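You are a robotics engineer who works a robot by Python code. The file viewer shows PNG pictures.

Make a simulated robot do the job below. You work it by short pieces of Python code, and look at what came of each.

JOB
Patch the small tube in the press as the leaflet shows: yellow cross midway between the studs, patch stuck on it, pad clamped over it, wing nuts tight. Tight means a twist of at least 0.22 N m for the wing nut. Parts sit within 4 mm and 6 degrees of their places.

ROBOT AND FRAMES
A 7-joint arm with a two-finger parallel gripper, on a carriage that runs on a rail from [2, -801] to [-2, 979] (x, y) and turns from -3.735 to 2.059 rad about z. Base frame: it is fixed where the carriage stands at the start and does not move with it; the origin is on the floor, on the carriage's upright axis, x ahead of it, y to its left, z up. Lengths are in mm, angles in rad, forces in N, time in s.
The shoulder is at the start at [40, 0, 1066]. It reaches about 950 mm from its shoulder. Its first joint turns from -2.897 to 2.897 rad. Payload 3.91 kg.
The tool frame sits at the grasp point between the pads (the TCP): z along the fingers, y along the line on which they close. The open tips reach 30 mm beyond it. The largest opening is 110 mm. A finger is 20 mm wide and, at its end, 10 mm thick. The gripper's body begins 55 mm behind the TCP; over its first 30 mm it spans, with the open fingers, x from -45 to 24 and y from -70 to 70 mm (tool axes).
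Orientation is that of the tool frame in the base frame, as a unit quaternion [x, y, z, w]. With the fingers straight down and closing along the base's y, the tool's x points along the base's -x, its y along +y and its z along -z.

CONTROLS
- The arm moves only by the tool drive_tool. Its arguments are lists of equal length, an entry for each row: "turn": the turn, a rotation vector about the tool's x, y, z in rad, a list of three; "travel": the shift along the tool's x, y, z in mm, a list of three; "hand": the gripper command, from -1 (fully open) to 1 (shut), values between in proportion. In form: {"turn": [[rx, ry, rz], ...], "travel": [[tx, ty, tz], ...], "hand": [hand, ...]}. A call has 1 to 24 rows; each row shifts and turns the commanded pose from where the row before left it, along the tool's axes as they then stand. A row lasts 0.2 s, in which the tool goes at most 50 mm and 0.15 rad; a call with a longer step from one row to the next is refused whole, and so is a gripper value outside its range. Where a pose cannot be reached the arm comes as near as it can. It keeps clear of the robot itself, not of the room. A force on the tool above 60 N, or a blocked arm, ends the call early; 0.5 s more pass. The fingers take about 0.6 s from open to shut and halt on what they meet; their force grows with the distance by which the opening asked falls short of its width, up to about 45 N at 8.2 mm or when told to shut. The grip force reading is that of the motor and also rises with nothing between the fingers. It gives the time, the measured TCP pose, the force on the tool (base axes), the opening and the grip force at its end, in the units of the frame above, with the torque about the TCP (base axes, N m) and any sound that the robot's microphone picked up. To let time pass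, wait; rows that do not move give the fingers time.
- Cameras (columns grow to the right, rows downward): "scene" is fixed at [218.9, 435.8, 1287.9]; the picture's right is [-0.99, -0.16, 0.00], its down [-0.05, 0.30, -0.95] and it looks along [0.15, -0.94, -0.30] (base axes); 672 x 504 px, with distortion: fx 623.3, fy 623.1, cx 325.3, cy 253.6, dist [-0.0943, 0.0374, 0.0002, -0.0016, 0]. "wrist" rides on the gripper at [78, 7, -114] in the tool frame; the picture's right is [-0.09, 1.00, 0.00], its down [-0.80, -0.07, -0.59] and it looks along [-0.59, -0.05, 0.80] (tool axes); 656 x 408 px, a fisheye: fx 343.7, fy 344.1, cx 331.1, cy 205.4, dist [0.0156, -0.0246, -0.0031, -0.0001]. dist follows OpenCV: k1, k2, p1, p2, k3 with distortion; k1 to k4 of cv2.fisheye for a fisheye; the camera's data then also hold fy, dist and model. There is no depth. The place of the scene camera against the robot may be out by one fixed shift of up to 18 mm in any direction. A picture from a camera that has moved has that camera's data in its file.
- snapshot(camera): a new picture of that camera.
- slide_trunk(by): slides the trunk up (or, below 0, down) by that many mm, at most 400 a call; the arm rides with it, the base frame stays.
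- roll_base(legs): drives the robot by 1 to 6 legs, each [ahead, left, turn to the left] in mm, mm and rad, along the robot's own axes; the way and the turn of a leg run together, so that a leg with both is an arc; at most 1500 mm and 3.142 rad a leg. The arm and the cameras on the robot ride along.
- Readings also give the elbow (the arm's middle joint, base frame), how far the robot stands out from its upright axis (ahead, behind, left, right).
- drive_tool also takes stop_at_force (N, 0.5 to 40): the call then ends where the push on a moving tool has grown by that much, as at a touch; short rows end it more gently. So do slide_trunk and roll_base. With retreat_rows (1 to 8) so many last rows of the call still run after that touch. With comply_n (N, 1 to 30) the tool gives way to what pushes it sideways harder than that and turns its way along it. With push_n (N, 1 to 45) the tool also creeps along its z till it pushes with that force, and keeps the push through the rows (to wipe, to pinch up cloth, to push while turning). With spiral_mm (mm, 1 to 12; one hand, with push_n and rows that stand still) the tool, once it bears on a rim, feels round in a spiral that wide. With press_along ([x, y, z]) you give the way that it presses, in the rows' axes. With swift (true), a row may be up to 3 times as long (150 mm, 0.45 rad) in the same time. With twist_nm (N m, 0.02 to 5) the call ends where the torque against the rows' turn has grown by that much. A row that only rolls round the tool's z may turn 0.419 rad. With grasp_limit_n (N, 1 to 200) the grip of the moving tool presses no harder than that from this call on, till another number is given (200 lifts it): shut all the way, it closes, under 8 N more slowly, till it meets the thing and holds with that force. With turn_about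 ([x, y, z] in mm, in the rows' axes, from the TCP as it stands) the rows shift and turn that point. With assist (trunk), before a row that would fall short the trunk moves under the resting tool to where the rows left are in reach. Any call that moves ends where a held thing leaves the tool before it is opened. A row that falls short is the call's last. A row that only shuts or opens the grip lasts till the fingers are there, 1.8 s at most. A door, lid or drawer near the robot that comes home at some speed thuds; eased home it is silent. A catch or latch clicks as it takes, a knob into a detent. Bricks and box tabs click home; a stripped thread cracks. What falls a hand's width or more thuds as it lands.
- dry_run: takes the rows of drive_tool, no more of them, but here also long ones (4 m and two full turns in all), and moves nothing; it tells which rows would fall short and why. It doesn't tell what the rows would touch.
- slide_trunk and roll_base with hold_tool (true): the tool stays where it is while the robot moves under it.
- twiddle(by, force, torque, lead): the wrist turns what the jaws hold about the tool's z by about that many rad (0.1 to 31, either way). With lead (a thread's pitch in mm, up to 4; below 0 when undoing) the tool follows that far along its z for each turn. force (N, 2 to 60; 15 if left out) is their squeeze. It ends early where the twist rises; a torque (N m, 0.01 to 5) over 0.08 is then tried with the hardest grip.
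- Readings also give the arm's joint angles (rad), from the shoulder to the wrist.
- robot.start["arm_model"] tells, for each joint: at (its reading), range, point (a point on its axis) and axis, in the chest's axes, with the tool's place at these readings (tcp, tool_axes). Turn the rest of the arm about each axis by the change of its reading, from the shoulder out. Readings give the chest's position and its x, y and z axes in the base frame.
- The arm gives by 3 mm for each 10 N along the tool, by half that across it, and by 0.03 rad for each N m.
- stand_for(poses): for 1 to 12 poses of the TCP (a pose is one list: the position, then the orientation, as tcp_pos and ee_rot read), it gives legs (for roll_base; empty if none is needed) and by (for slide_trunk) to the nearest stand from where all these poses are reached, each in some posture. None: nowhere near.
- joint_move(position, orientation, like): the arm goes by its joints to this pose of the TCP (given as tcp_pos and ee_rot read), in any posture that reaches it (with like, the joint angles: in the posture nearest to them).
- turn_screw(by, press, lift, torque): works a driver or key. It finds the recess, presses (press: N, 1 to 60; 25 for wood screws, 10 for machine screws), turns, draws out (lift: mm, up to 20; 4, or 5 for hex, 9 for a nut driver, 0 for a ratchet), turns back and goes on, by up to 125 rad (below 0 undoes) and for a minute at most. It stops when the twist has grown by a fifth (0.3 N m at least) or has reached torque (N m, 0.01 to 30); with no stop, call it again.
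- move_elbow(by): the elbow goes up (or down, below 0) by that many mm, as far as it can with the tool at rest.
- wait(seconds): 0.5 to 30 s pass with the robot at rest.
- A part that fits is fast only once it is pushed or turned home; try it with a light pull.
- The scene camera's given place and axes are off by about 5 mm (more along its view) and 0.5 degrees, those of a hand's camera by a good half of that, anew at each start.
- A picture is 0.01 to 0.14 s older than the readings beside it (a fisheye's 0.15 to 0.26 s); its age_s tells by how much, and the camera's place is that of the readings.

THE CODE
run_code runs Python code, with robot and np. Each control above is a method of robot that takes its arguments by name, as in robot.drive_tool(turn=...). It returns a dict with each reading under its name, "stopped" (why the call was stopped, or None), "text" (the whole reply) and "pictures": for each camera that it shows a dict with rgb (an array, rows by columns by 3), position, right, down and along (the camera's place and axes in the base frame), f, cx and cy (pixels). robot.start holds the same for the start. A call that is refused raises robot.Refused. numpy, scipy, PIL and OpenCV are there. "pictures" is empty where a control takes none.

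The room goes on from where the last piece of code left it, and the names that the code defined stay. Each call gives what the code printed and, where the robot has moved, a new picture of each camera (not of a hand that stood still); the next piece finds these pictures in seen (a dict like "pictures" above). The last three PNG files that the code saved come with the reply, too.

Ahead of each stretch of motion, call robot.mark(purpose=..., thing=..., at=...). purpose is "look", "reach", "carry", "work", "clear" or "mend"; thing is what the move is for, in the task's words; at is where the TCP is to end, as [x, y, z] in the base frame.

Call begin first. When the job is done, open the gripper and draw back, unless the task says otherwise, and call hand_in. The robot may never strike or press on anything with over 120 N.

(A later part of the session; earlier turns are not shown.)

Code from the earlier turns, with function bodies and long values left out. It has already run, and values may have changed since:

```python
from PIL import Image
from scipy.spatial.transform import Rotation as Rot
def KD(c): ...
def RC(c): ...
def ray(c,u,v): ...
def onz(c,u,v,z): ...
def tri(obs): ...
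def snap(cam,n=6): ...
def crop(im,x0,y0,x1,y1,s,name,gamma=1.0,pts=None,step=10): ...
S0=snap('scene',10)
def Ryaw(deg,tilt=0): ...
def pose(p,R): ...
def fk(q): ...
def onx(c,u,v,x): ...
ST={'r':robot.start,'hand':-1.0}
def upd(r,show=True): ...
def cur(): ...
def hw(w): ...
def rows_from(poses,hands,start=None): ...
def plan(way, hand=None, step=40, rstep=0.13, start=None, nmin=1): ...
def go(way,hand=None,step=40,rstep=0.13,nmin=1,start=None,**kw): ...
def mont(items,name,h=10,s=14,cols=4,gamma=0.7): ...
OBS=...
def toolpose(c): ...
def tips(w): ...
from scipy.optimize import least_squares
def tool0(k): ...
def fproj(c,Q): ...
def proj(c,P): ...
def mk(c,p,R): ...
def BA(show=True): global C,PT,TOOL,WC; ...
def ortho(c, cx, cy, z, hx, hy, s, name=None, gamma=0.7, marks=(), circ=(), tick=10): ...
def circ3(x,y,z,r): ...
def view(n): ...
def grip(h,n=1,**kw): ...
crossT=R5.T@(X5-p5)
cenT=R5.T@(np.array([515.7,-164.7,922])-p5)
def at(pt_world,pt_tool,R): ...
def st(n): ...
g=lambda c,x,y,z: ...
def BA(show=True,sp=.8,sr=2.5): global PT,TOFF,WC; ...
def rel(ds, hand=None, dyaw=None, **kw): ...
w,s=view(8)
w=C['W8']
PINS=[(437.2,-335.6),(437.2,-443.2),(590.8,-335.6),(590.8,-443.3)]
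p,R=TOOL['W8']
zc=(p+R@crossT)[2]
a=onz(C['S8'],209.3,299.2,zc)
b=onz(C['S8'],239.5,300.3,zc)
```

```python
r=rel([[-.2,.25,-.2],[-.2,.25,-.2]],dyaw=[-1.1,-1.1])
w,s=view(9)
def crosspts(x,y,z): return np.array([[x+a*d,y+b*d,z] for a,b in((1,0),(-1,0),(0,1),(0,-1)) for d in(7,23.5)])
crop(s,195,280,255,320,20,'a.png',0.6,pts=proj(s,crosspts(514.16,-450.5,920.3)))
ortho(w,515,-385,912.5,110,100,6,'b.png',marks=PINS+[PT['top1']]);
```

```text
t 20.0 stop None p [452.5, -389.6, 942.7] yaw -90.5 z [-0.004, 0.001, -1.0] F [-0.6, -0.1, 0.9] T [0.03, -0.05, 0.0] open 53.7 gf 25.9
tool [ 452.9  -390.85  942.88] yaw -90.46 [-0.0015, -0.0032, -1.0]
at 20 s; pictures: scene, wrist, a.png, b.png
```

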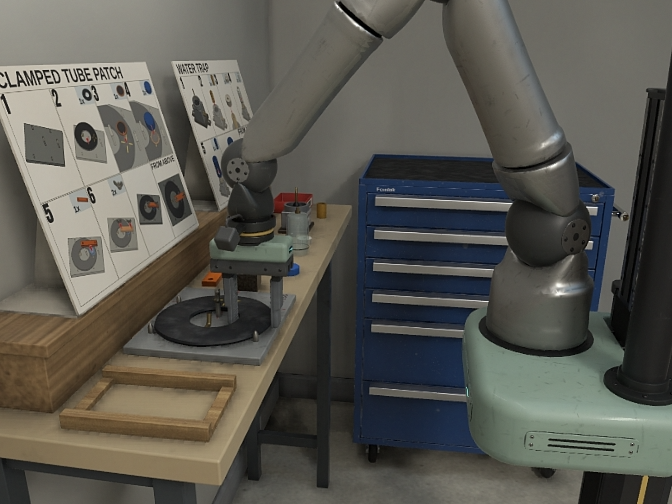

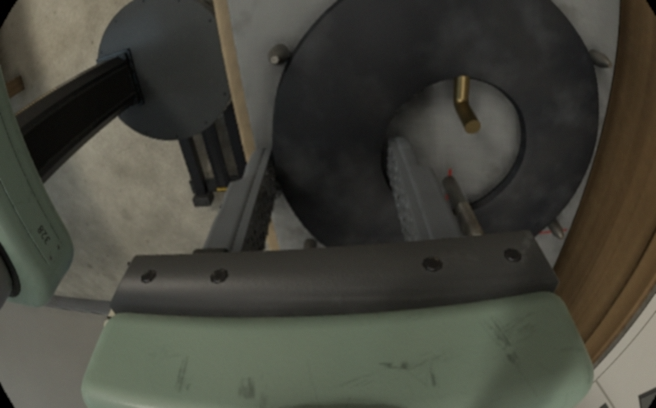

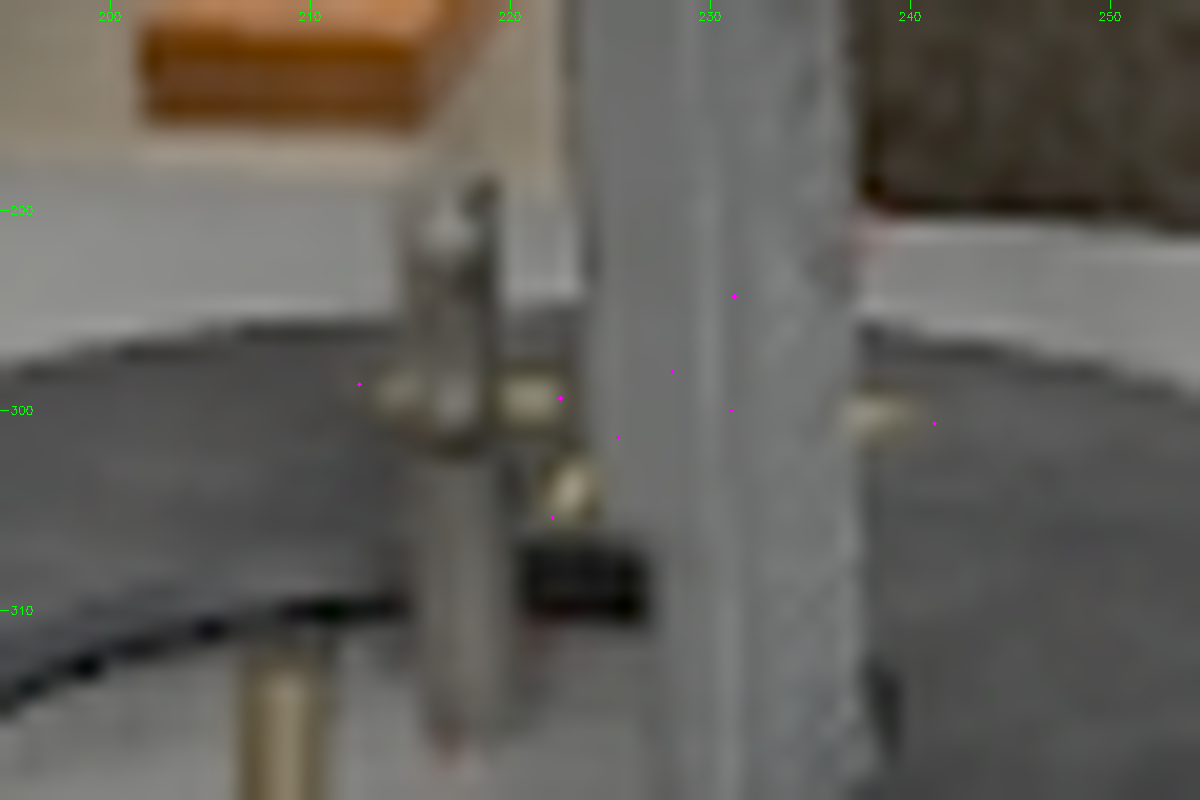

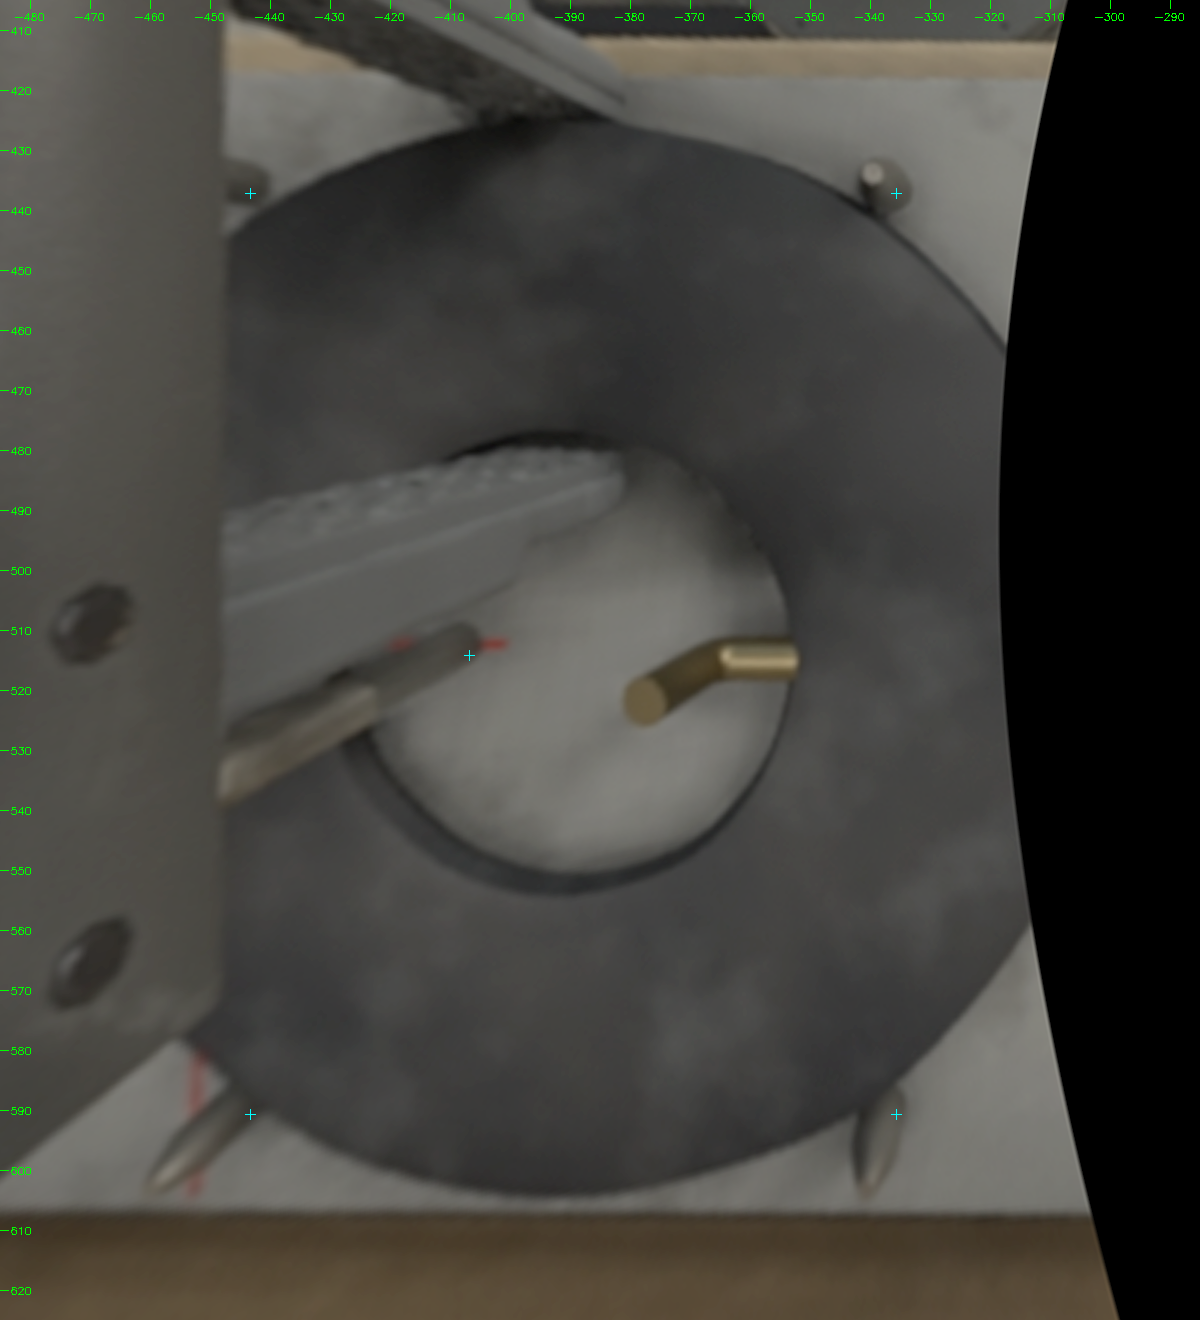

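```python
robot.mark(purpose='clear',thing='small tube',at=[478,-455,1005])
grip(hw(65))
go([([453,-391,975],Ryaw(-90)),([460,-410,1000],Ryaw(-90)),([478,-455,1005],Ryaw(-90))],step=25)
w,s=view(10)
crop(s,195,280,255,320,20,'a.png',0.6,pts=proj(s,crosspts(514.16,-450.5,919.5)))
crop(w,240,0,600,260,4,'b.png',0.7,step=20)
```

```text
t 20.6 stop None p [452.4, -389.6, 942.8] yaw -90.5 z [-0.001, 0.001, -1.0] F [0.8, 0.0, -0.2] T [0.02, -0.01, -0.01] open 64.8 gf 0.0
t 22.0 stop None p [479.6, -454.8, 1004.2] yaw -90.5 z [-0.004, 0.001, -1.0] F [-0.5, -0.6, 0.2] T [0.01, -0.01, -0.02] open 64.8 gf 0.0
tool [ 480.18 -455.51 1004.14] yaw -90.45 [-0.0012, 0.0003, -1.0]
at 22 s; pictures: scene, wrist, a.png, b.png
```

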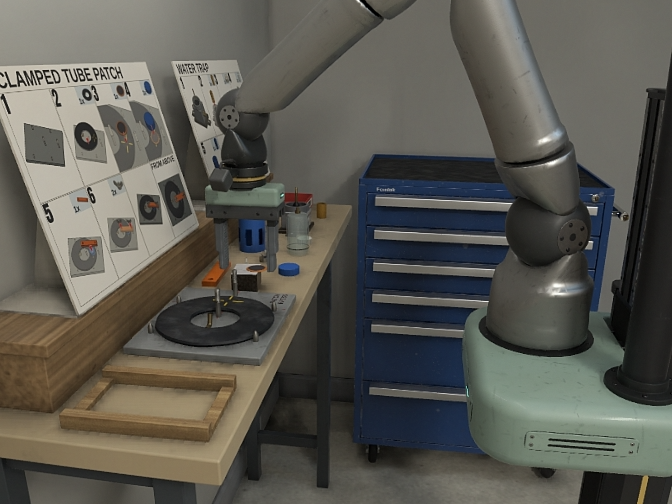

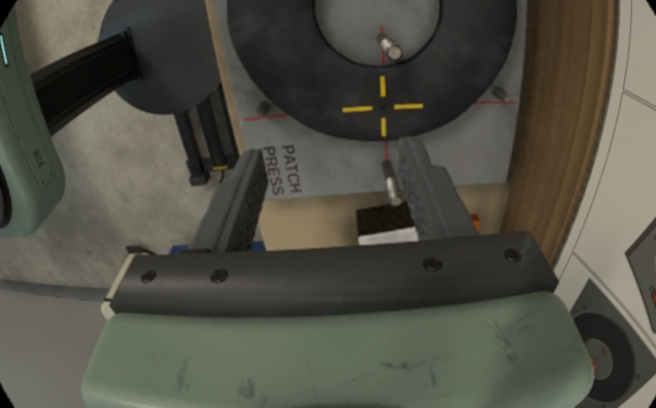

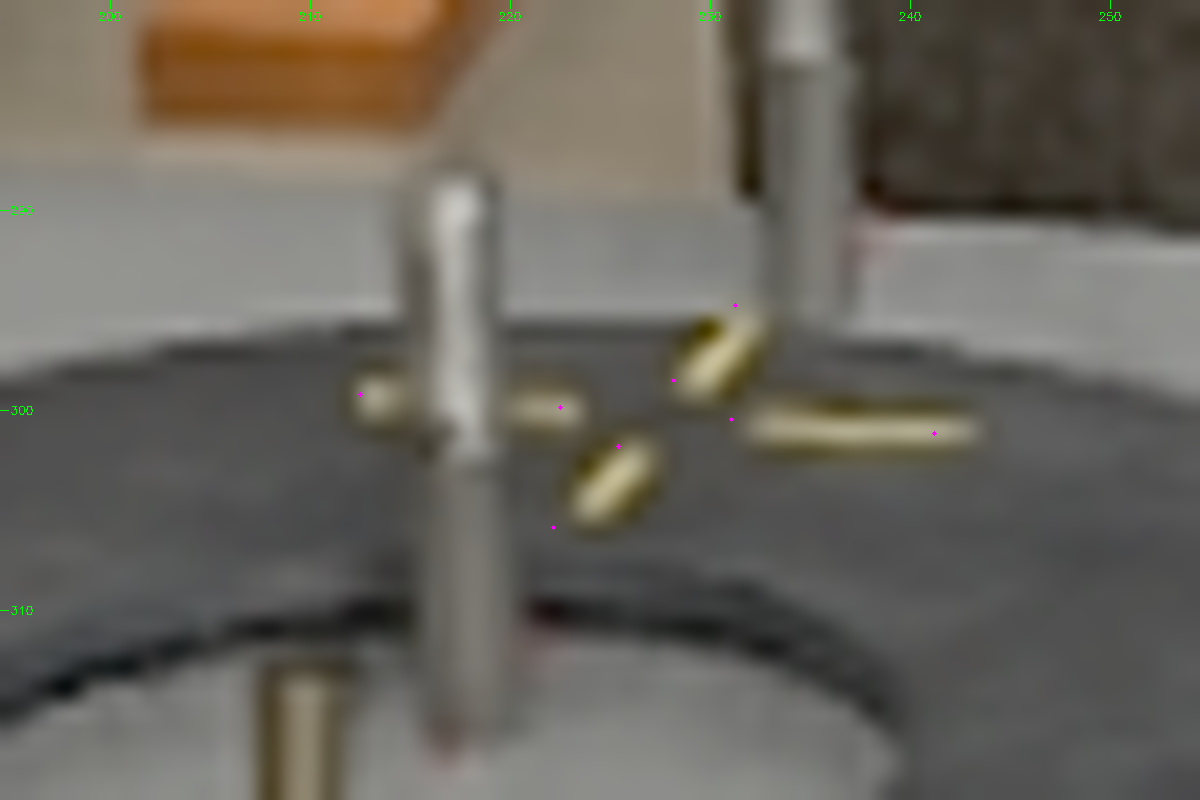

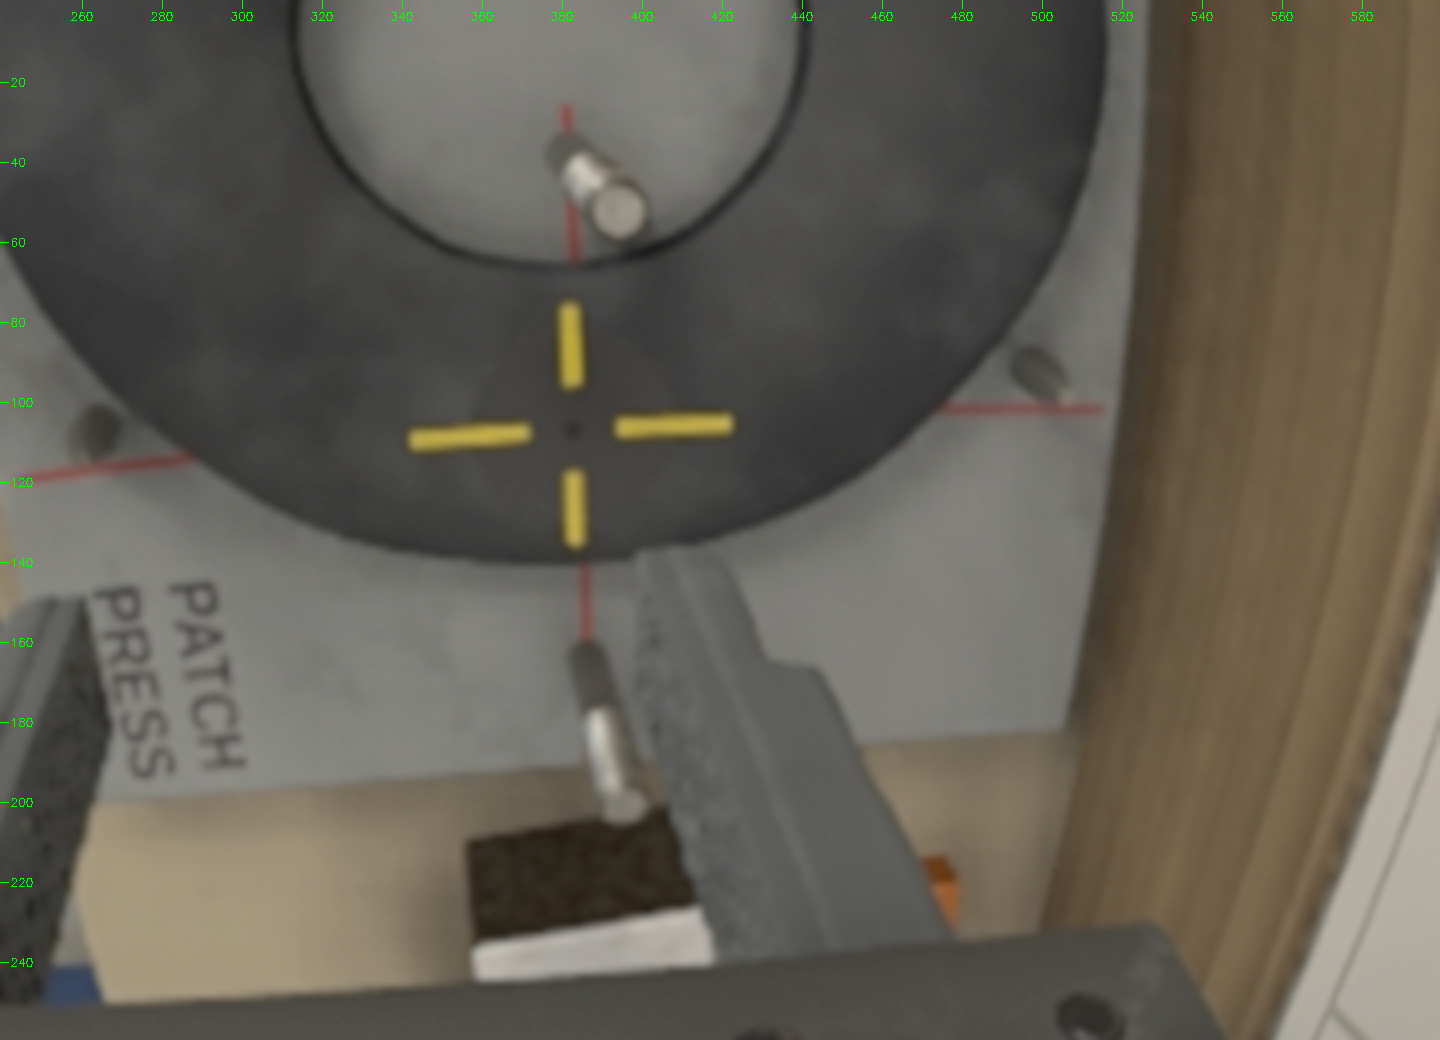

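```python
OBS['top1']['W10']=(394.2,52.2);OBS['top2']['W10']=(395.3,200.8);OBS['redendy']['W10']=(381.0,25.5);OBS['redendx']['W10']=(515.3,101.7);OBS['redend0']['W10']=(244.5,119.3);OBS['blkC']['W10']=(357.3,235.2)
OBS['cross']={'W10':(382.7,106.8),'S10':(227.8,300.3)}
BA()
a=ortho(C['W1'],505,-562,934.5,40,40,8);b=ortho(C['W2'],505,-562,934.5,40,40,8)
Image.fromarray(np.hstack([a,b])).save('a.png')
crop(S0,225,255,275,295,24,'b.png',0.8,step=5)
```

```text
cost 39.302946730796144 wrist [ 1.31  0.67 -2.08 -0.28 -2.1   0.81] scene [  0.44 -13.68   0.71   4.84   4.49  -2.44] tool [0.96 0.07 0.   2.12 0.1  0.15]
W1 [ 0.2   0.49 -0.61 -0.27  0.86  0.53]
W2 [-0.51  0.34 -0.64  0.4  -1.41 -0.04]
W3 [-0.35 -0.86 -0.44 -0.79  0.84 -0.79]
W4 [ 0.72  0.02  0.52  0.2  -0.08 -0.26]
W6 [-1.04 -0.12 -0.25 -0.06  0.16  0.11]
W7 [ 1.31 -0.1   0.28 -0.52 -0.73  2.77]
W8 [ 0.47 -1.05  0.13 -0.   -0.06  0.25]
W10 [-0.6   1.61  1.29  0.3   1.08 -2.55]
redx [ 514.16 -451.01  911.08] {'W1': [-0.1, -0.2], 'W2': [0.2, 0.0], 'W3': [-0.1, 0.1], 'S0': [0.0, -0.0]}
top1 [ 514.26 -407.27  955.05] {'W1': [-0.1, 0.3], 'W2': [0.1, -0.2], 'W3': [-0.6, -0.2], 'S0': [-0.3, -0.0], 'W7': [-0.0, -0.2], 'W10': [0.0, -0.0]}
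top2 [ 513.97 -494.5   955.46] {'W1': [0.3, 0.1], 'W2': [-0.4, -0.4], 'S0': [-0.1, 0.1], 'W10': [0.2, -0.1]}
redendx [ 607.11 -451.19  910.53] {'W2': [0.2, -0.1], 'W3': [0.1, 0.0], 'W10': [-0.0, 0.2]}
redendy [ 514.02 -399.38  910.87] {'W2': [0.0, -0.2], 'W3': [0.1, 0.0], 'W7': [0.1, 0.2], 'W8': [0.0, -0.0], 'W10': [-0.0, -0.1]}
pNR [ 418.33 -286.27  909.98] {'W1': [0.1, -0.1], 'W2': [-0.0, 0.4], 'S0': [0.4, 0.0]}
pFL [ 610.54 -517.6   911.19] {'W1': [0.1, -0.1], 'W2': [-0.3, 0.2], 'W3': [0.2, -0.1]}
hole1 [ 582.68 -568.94  908.96] {'W1': [0.0, 0.0], 'S0': [0.0, 0.0]}
hole2 [ 588.83 -656.07  908.89] {'W1': [-0.0, -0.1], 'W2': [0.1, 0.2], 'S0': [0.1, -0.0]}
ycross [ 568.62 -137.66  926.06] {'W2': [0.0, -0.0], 'W3': [-0.0, 0.0], 'S0': [0.0, 0.0]}
blkA [ 540.2  -588.61  933.31] {'W1': [-0.1, 0.1], 'W2': [0.1, -0.1], 'S0': [0.2, -0.1]}
blkB [ 533.4  -534.81  933.95] {'W1': [-0.0, 0.0], 'W2': [0.0, -0.0]}
blkC [ 489.89 -540.09  932.29] {'W1': [0.0, -0.0], 'W2': [-0.0, 0.2], 'S0': [0.2, 0.2], 'W10': [-0.1, 0.0]}
pinNR [ 437.24 -335.85  925.96] {'W7': [-0.1, -0.0], 'W2': [0.0, -0.0], 'S0': [-0.3, 0.1], 'W8': [0.0, 0.1]}
redend0 [ 421.6  -451.18  910.72] {'W7': [0.2, 0.0], 'W1': [-0.1, 0.1], 'W10': [-0.3, -0.0]}
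cross [ 511.59 -448.48  920.25] {'W10': [0.0, -0.0], 'S10': [0.0, -0.0]}
[[0.4, -0.4], [0.5, 0.2], [-0.5, -0.2], [0.4, -0.5], [-0.4, 1.2], [-0.3, -0.2], [-0.4, 1.8]] [[0.2, -0.7], [0.6, 0.1], [-0.2, -0.9], [0.3, 0.2], [-1.1, 0.3], [-0.5, -0.1]]
at 22 s; pictures: a.png, b.png
```

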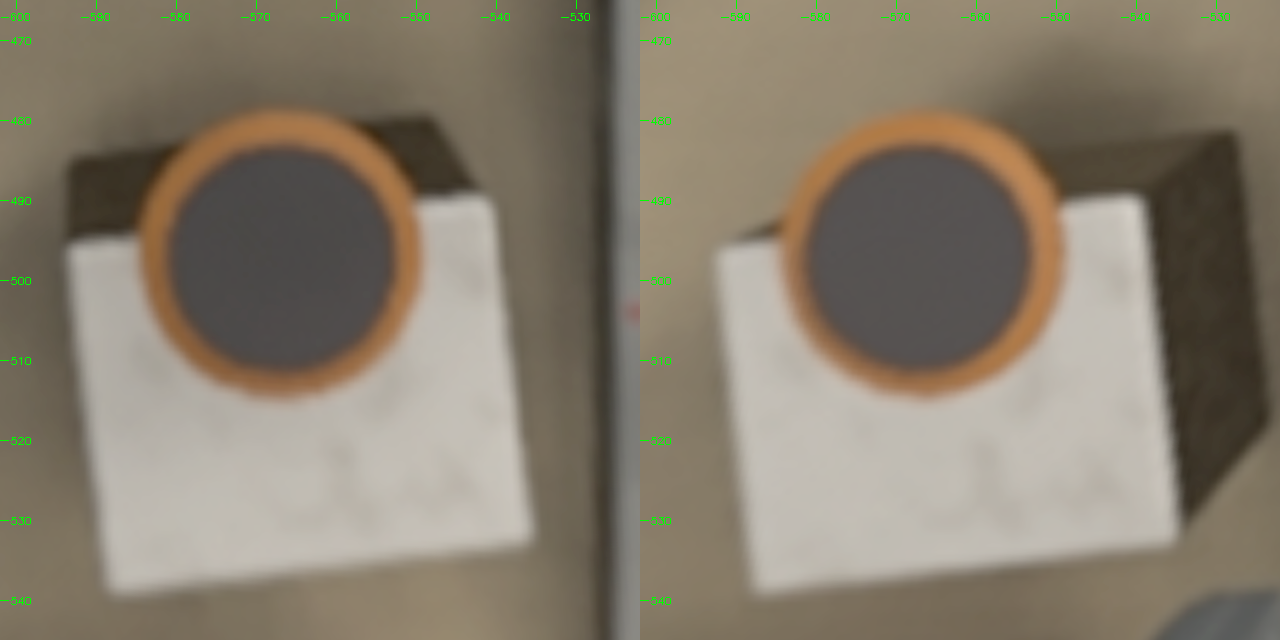

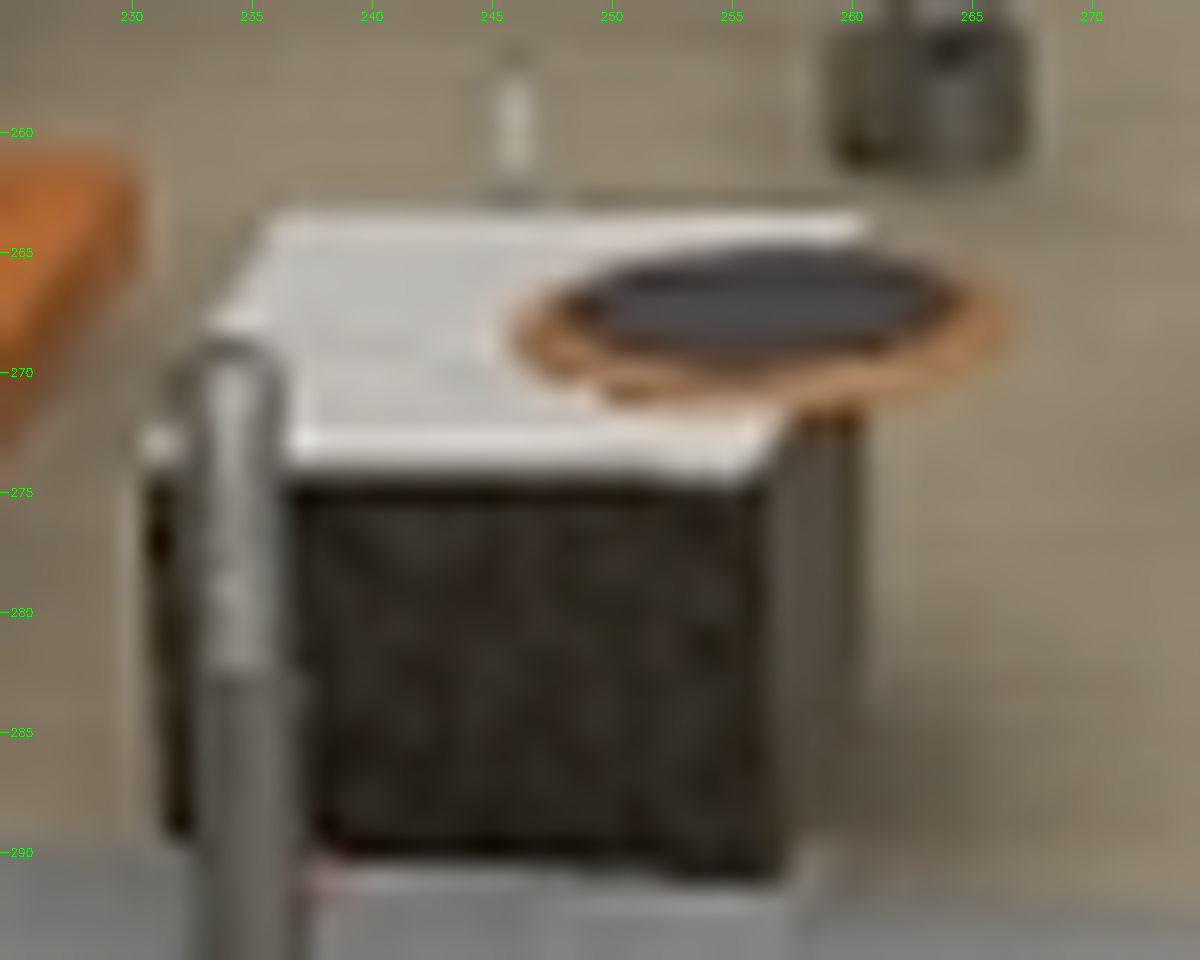

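```python
from scipy.ndimage import map_coordinates, gaussian_filter1d
def fitcirc(c,x,y,z,r,angs,win=3,sign=0,ch=None,show=True):
    im=c['rgb'].astype(float); g=im.mean(2) if ch is None else im@np.array(ch,float)
    for it in range(2):
        P=[]
        for a in np.radians(angs):
            rr=np.arange(r-win,r+win,.05); Q=np.c_[x+rr*np.cos(a),y+rr*np.sin(a),np.full(rr.size,z)]
            uv=proj(c,Q)
            if uv.min()<1 or uv[:,0].max()>g.shape[1]-2: continue
            d=gaussian_filter1d(map_coordinates(g,[uv[:,1],uv[:,0]],order=1),6,order=1)
            i=np.argmax(np.abs(d) if sign==0 else sign*d);P.append(Q[i,:2])
        P=np.array(P);s=least_squares(lambda q:np.hypot(P[:,0]-q[0],P[:,1]-q[1])-q[2],[x,y,r],loss='cauchy',f_scale=.25);x,y,r=s.x
    if show: print('circle',s.x,'med res %.2f'%np.median(np.abs(s.fun)),len(P))
    return s.x
fitcirc(C['W10'],512.3,-387.3,916,87.2,np.arange(180,360,3),sign=1)
fitcirc(C['W10'],512.3,-387.3,916,36.5,np.arange(180,360,3),sign=-1)
fitcirc(C['S10'],512.3,-387.3,916,88,np.arange(0,360,3),sign=1,win=8)
ortho(C['W10'],514,-430,911,105,60,6,'a.png',marks=PINS+[PT['top1'],PT['redx']]);
crop(C['S10'],140,270,300,355,8,'b.png',0.6)
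```

```text
circle [ 512.44 -386.65   87.36] med res 0.18 60
circle [ 512.29 -386.97   35.8 ] med res 0.06 60
circle [ 512.41 -385.97   92.26] med res 1.69 120
at 22 s; pictures: a.png, b.png
```

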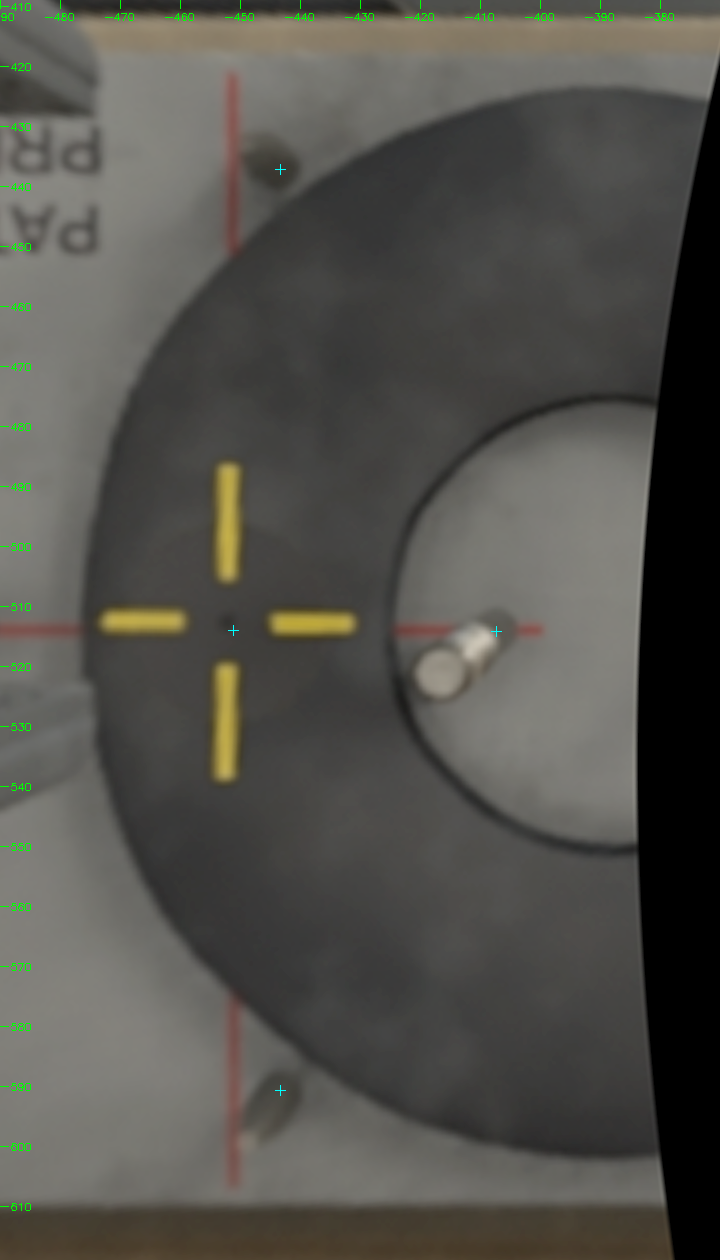

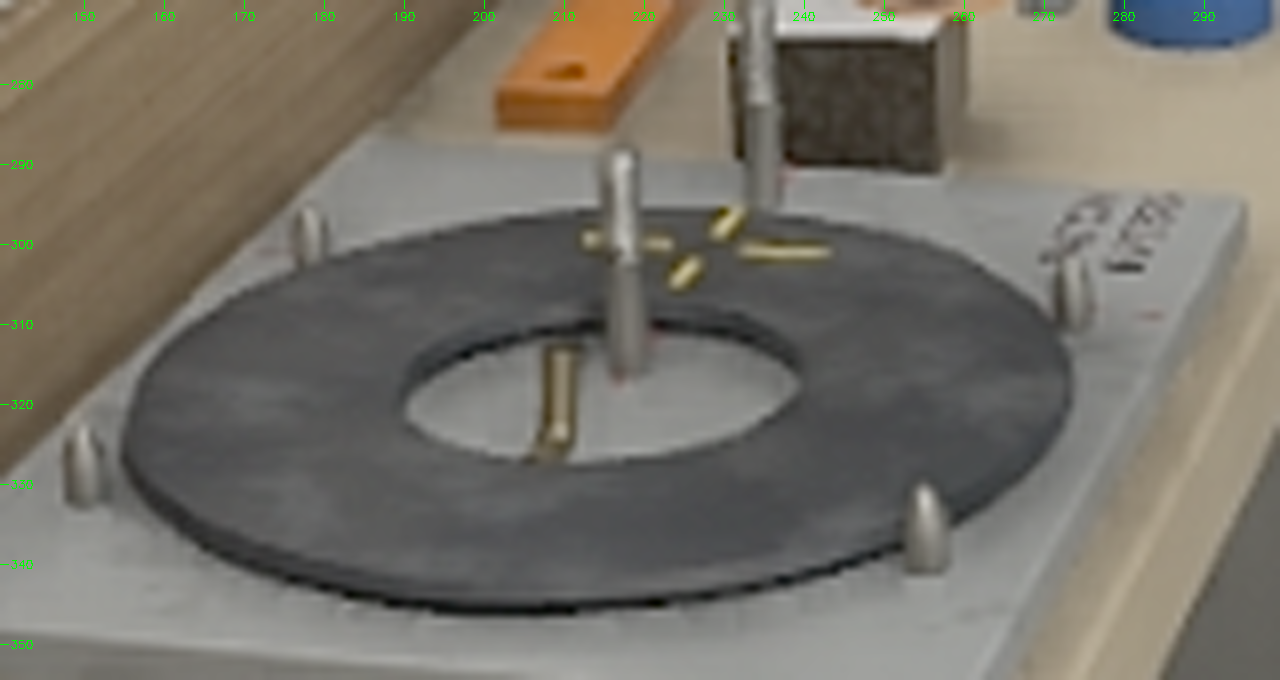

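```python
robot.mark(purpose='mend',thing='small tube',at=[421.6,-313.9,943.3])
go([([440,-360,990],Ryaw(-90)),([417,-310,965],Ryaw(-90)),([416.3,-307.9,943.5],Ryaw(-90))],hand=hw(50),step=22)
w,s=view(11)
fitcirc(w,512.3,-387,916,87.2,np.arange(20,170,3),sign=1)
ortho(w,500,-340,911,110,60,6,'a.png',marks=PINS+[PT['top1'],PT['pNR']]);
mont([(k,w,*proj(w,PT[k])[0]) for k in('pinNR','pNR')]+[('cross',s,227.8,300.3)],'b.png')
```

```text
t 24.3 stop None p [416.1, -308.4, 942.0] yaw -89.7 z [0.006, 0.0, -1.0] F [-0.3, -0.1, 5.1] T [0.02, -0.13, -0.03] open 49.8 gf 0.0
tool [ 415.94 -309.26  942.41] yaw -89.80 [0.0062, -0.0008, -1.0]
circle [ 511.03 -387.26   86.79] med res 0.41 50
at 24 s; pictures: scene, wrist, a.png, b.png
```

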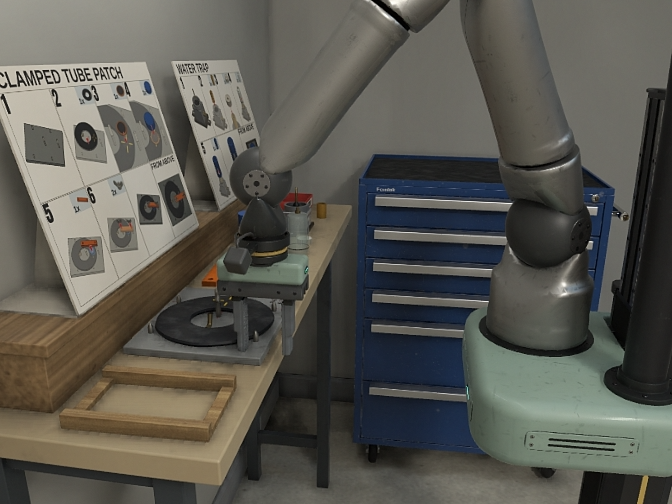

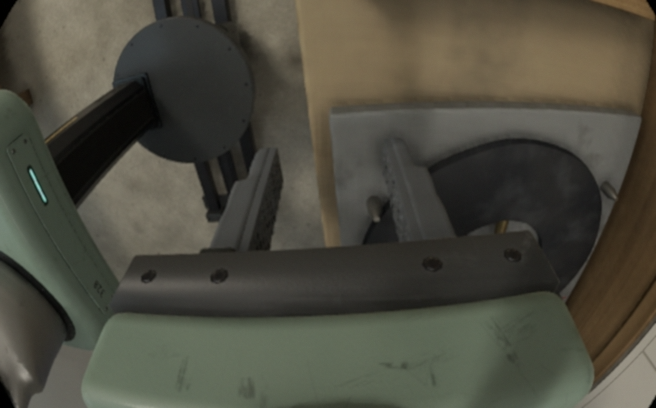

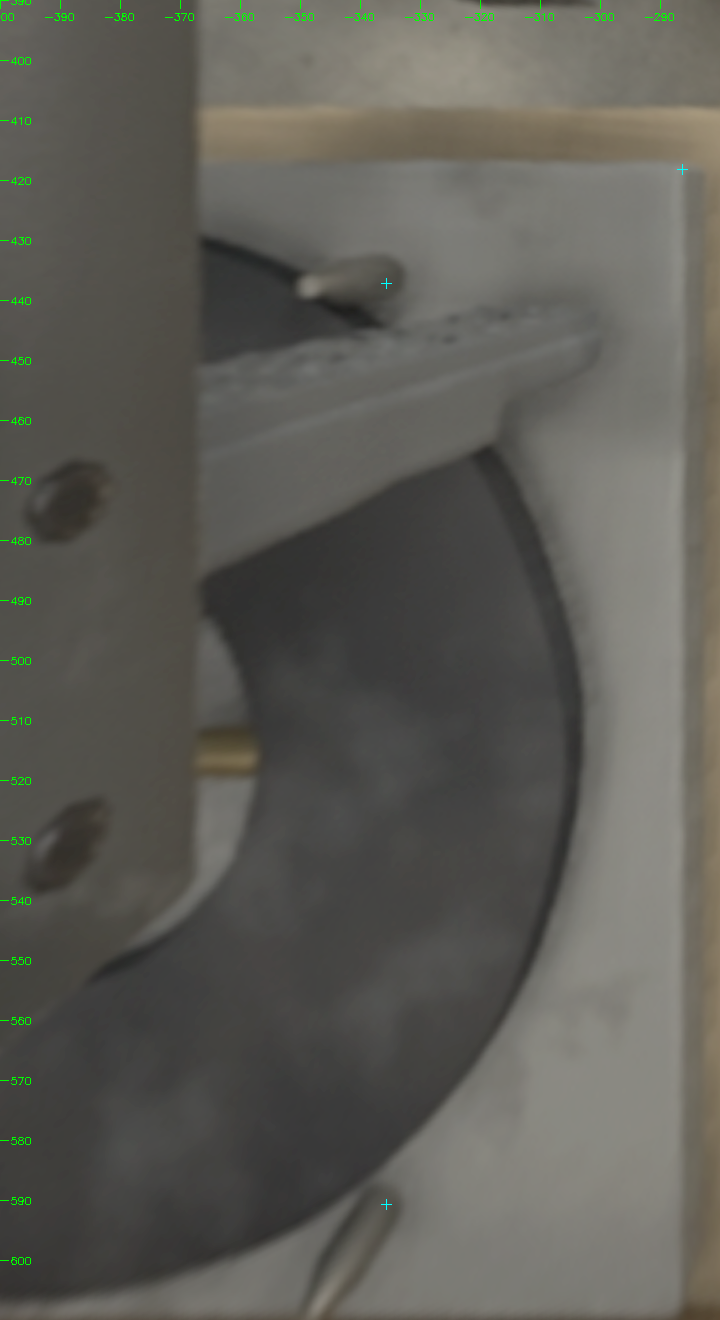

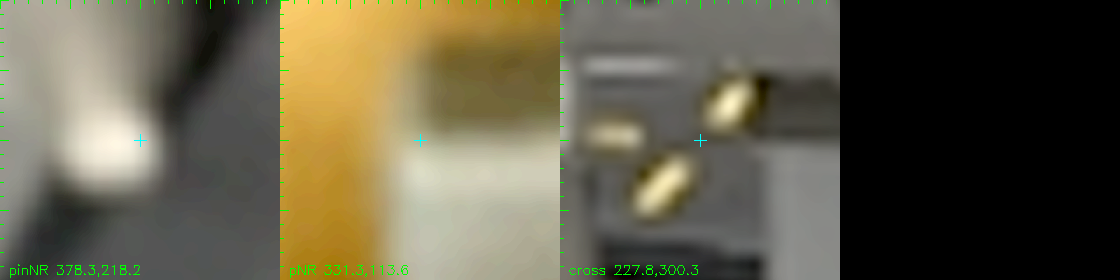

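```python
r=rel([[.6,-.6,3],[1.5,-1.6,0],[1.3,-1.4,0],[1.1,-1.2,0]])
w,s=view(12)
fitcirc(w,513.3,-388,916,87.2,np.arange(20,170,3),sign=1)
ortho(w,500,-340,911,110,60,6,'a.png',marks=PINS+[PT['top1'],PT['pNR']]);
print(proj(s,[514.15,-450.95,920.25]))
mont([(k,w,*proj(w,PT[k])[0]) for k in('pinNR','pNR')]+[('cross',s,227.8,300.3),('old',C['S11'],227.8,300.3)],'b.png')
```

```text
t 25.4 stop None p [421.1, -315.0, 944.3] yaw -89.5 z [0.003, 0.0, -1.0] F [-0.8, 0.8, 0.9] T [-0.01, 0.03, 0.01] open 49.8 gf 0.2
tool [ 421.37 -314.89  944.31] yaw -89.63 [0.0029, -0.0004, -1.0]
circle [ 512.6  -386.74   86.02] med res 0.31 50
[[226.74 299.61]]
at 25 s; pictures: scene, wrist, a.png, b.png
```

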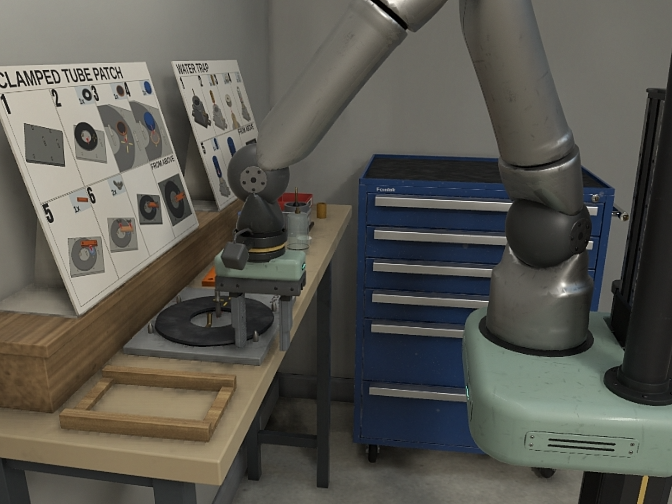

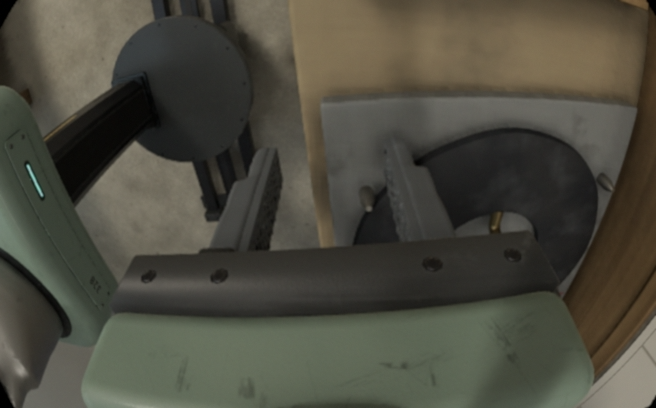

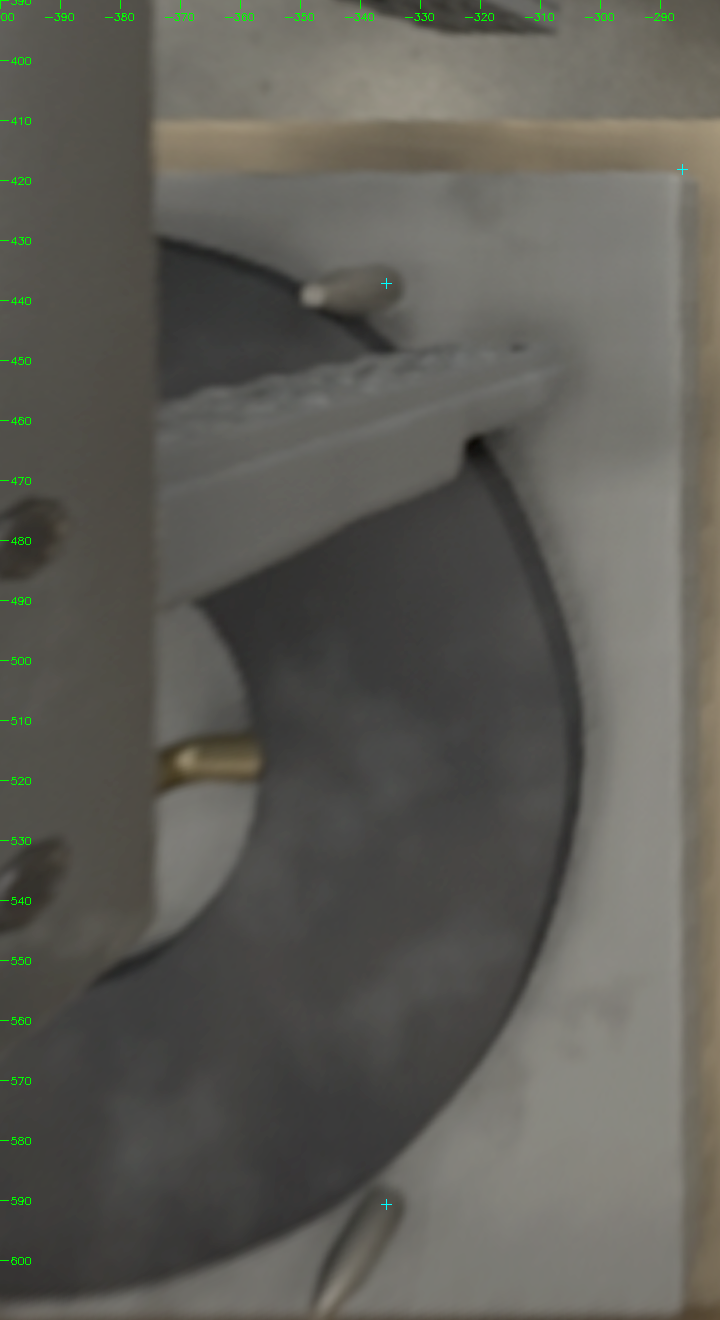

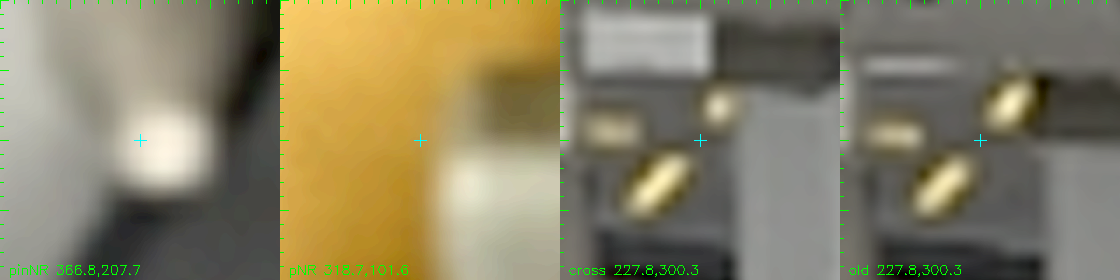

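```python
r=rel([[.9,-1,0],[.9,-.9,0]])
w,s=view(13)
fitcirc(w,513.3,-388,916,87.2,np.arange(20,170,3),sign=1)
ortho(w,500,-340,911,110,60,6,'a.png',marks=PINS+[PT['top1'],PT['pNR']]);
mont([(k,w,*proj(w,PT[k])[0]) for k in('pinNR','pNR')]+[('cross',s,226.74,299.61),('old',C['S11'],227.8,300.3)],'b.png')
def ycent(s,u,v,h=3):
    a=s['rgb'].astype(float);y=np.clip((a[...,0]+a[...,1])/2-a[...,2]-10,0,None)*a[...,0];U,Vv=np.meshgrid(np.arange(u-h,u+h+1),np.arange(v-2,v+3));m=y[Vv,U];return (U*m).sum()/m.sum(),(Vv*m).sum()/m.sum()
for k in('S10','S11','S12','S13'): print(k,ycent(C[k],224,304))
```

```text
t 26.1 stop None p [421.2, -316.0, 944.4] yaw -89.5 z [0.003, 0.0, -1.0] F [-0.3, 0.2, 0.0] T [-0.03, -0.01, 0.0] open 49.8 gf 0.1
tool [ 421.13 -317.33  945.31] yaw -89.53 [0.0036, 0.0007, -1.0]
circle [ 512.82 -389.14   86.2 ] med res 0.28 50
S10 (np.float64(225.1407775043548), np.float64(303.5771697956701))
S11 (np.float64(225.15206075182024), np.float64(303.5701413369354))
S12 (np.float64(224.7992529220388), np.float64(303.4554916254971))
S13 (np.float64(224.30243057611463), np.float64(303.16026703771684))
at 26 s; pictures: scene, wrist, a.png, b.png
```

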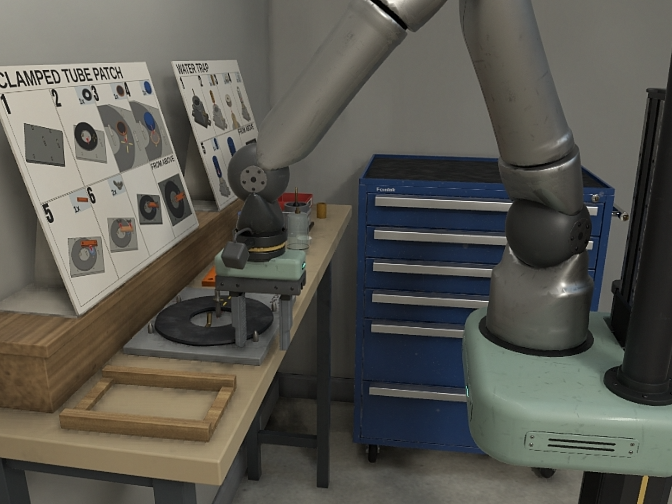

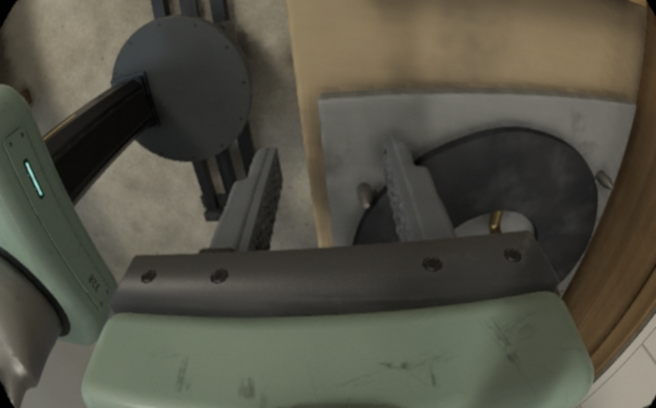

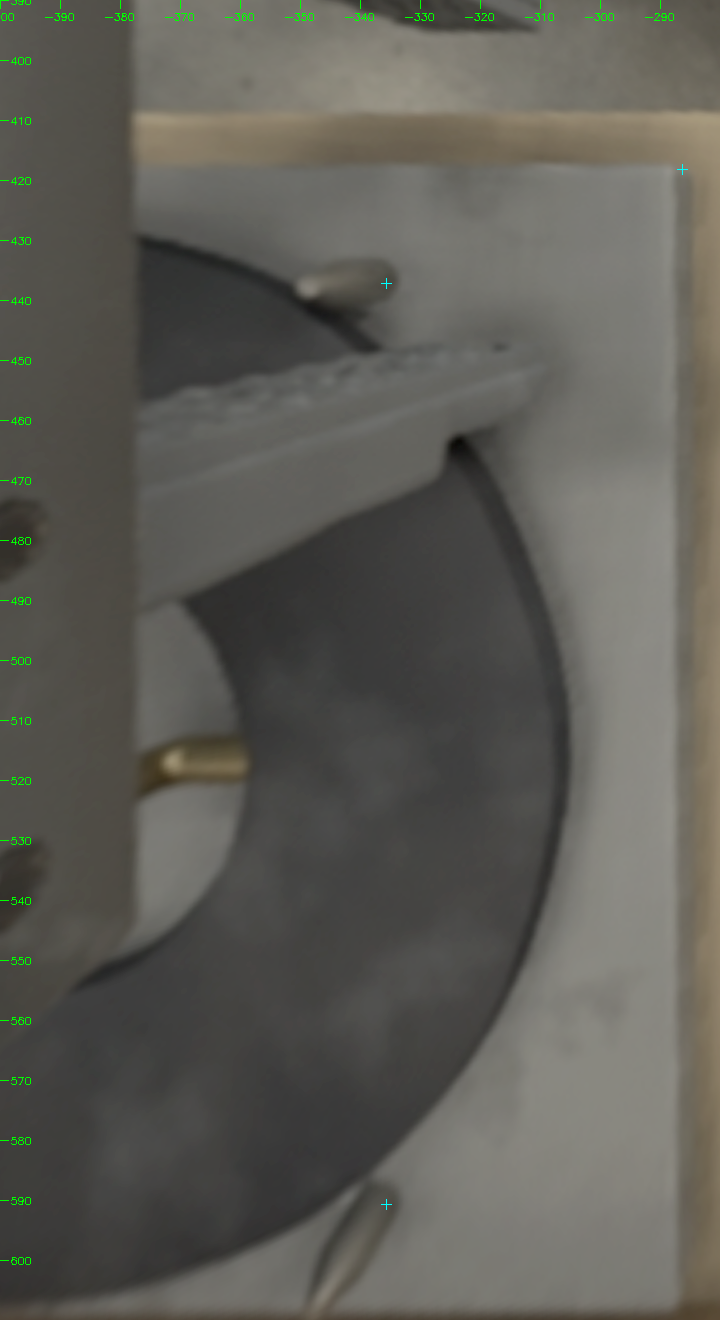

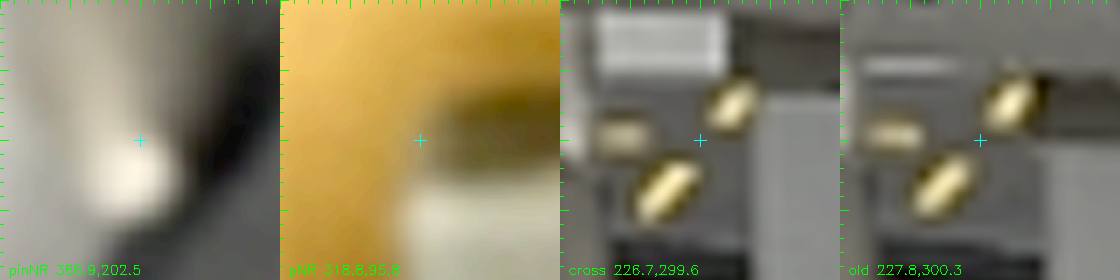

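```python
robot.mark(purpose='reach',thing='patch',at=[496.7,-566.8,964])
go([([418,-313,960],Ryaw(-90)),([430,-360,995],Ryaw(-90)),([478,-500,1005],Ryaw(-90)),([496,-562,990],Ryaw(-90)),([496.5,-566.5,976],Ryaw(-90))],hand=hw(50),step=26)
w,s=view(14)
ortho(w,500,-562,934.5,45,45,10,'a.png',circ=[(496.7,-566.8,17.75)],marks=[PT['blkB'],PT['blkC']]);
crop(s,225,235,295,295,16,'b.png',0.8,step=5)
```

```text
t 29.0 stop None p [494.7, -567.7, 976.0] yaw -90.2 z [0.001, 0.001, -1.0] F [0.5, -0.6, -0.4] T [-0.02, 0.0, -0.02] open 49.8 gf 0.0
tool [ 494.95 -568.27  976.73] yaw -90.15 [0.0046, 0.0013, -1.0]
at 29 s; pictures: scene, wrist, a.png, b.png
```

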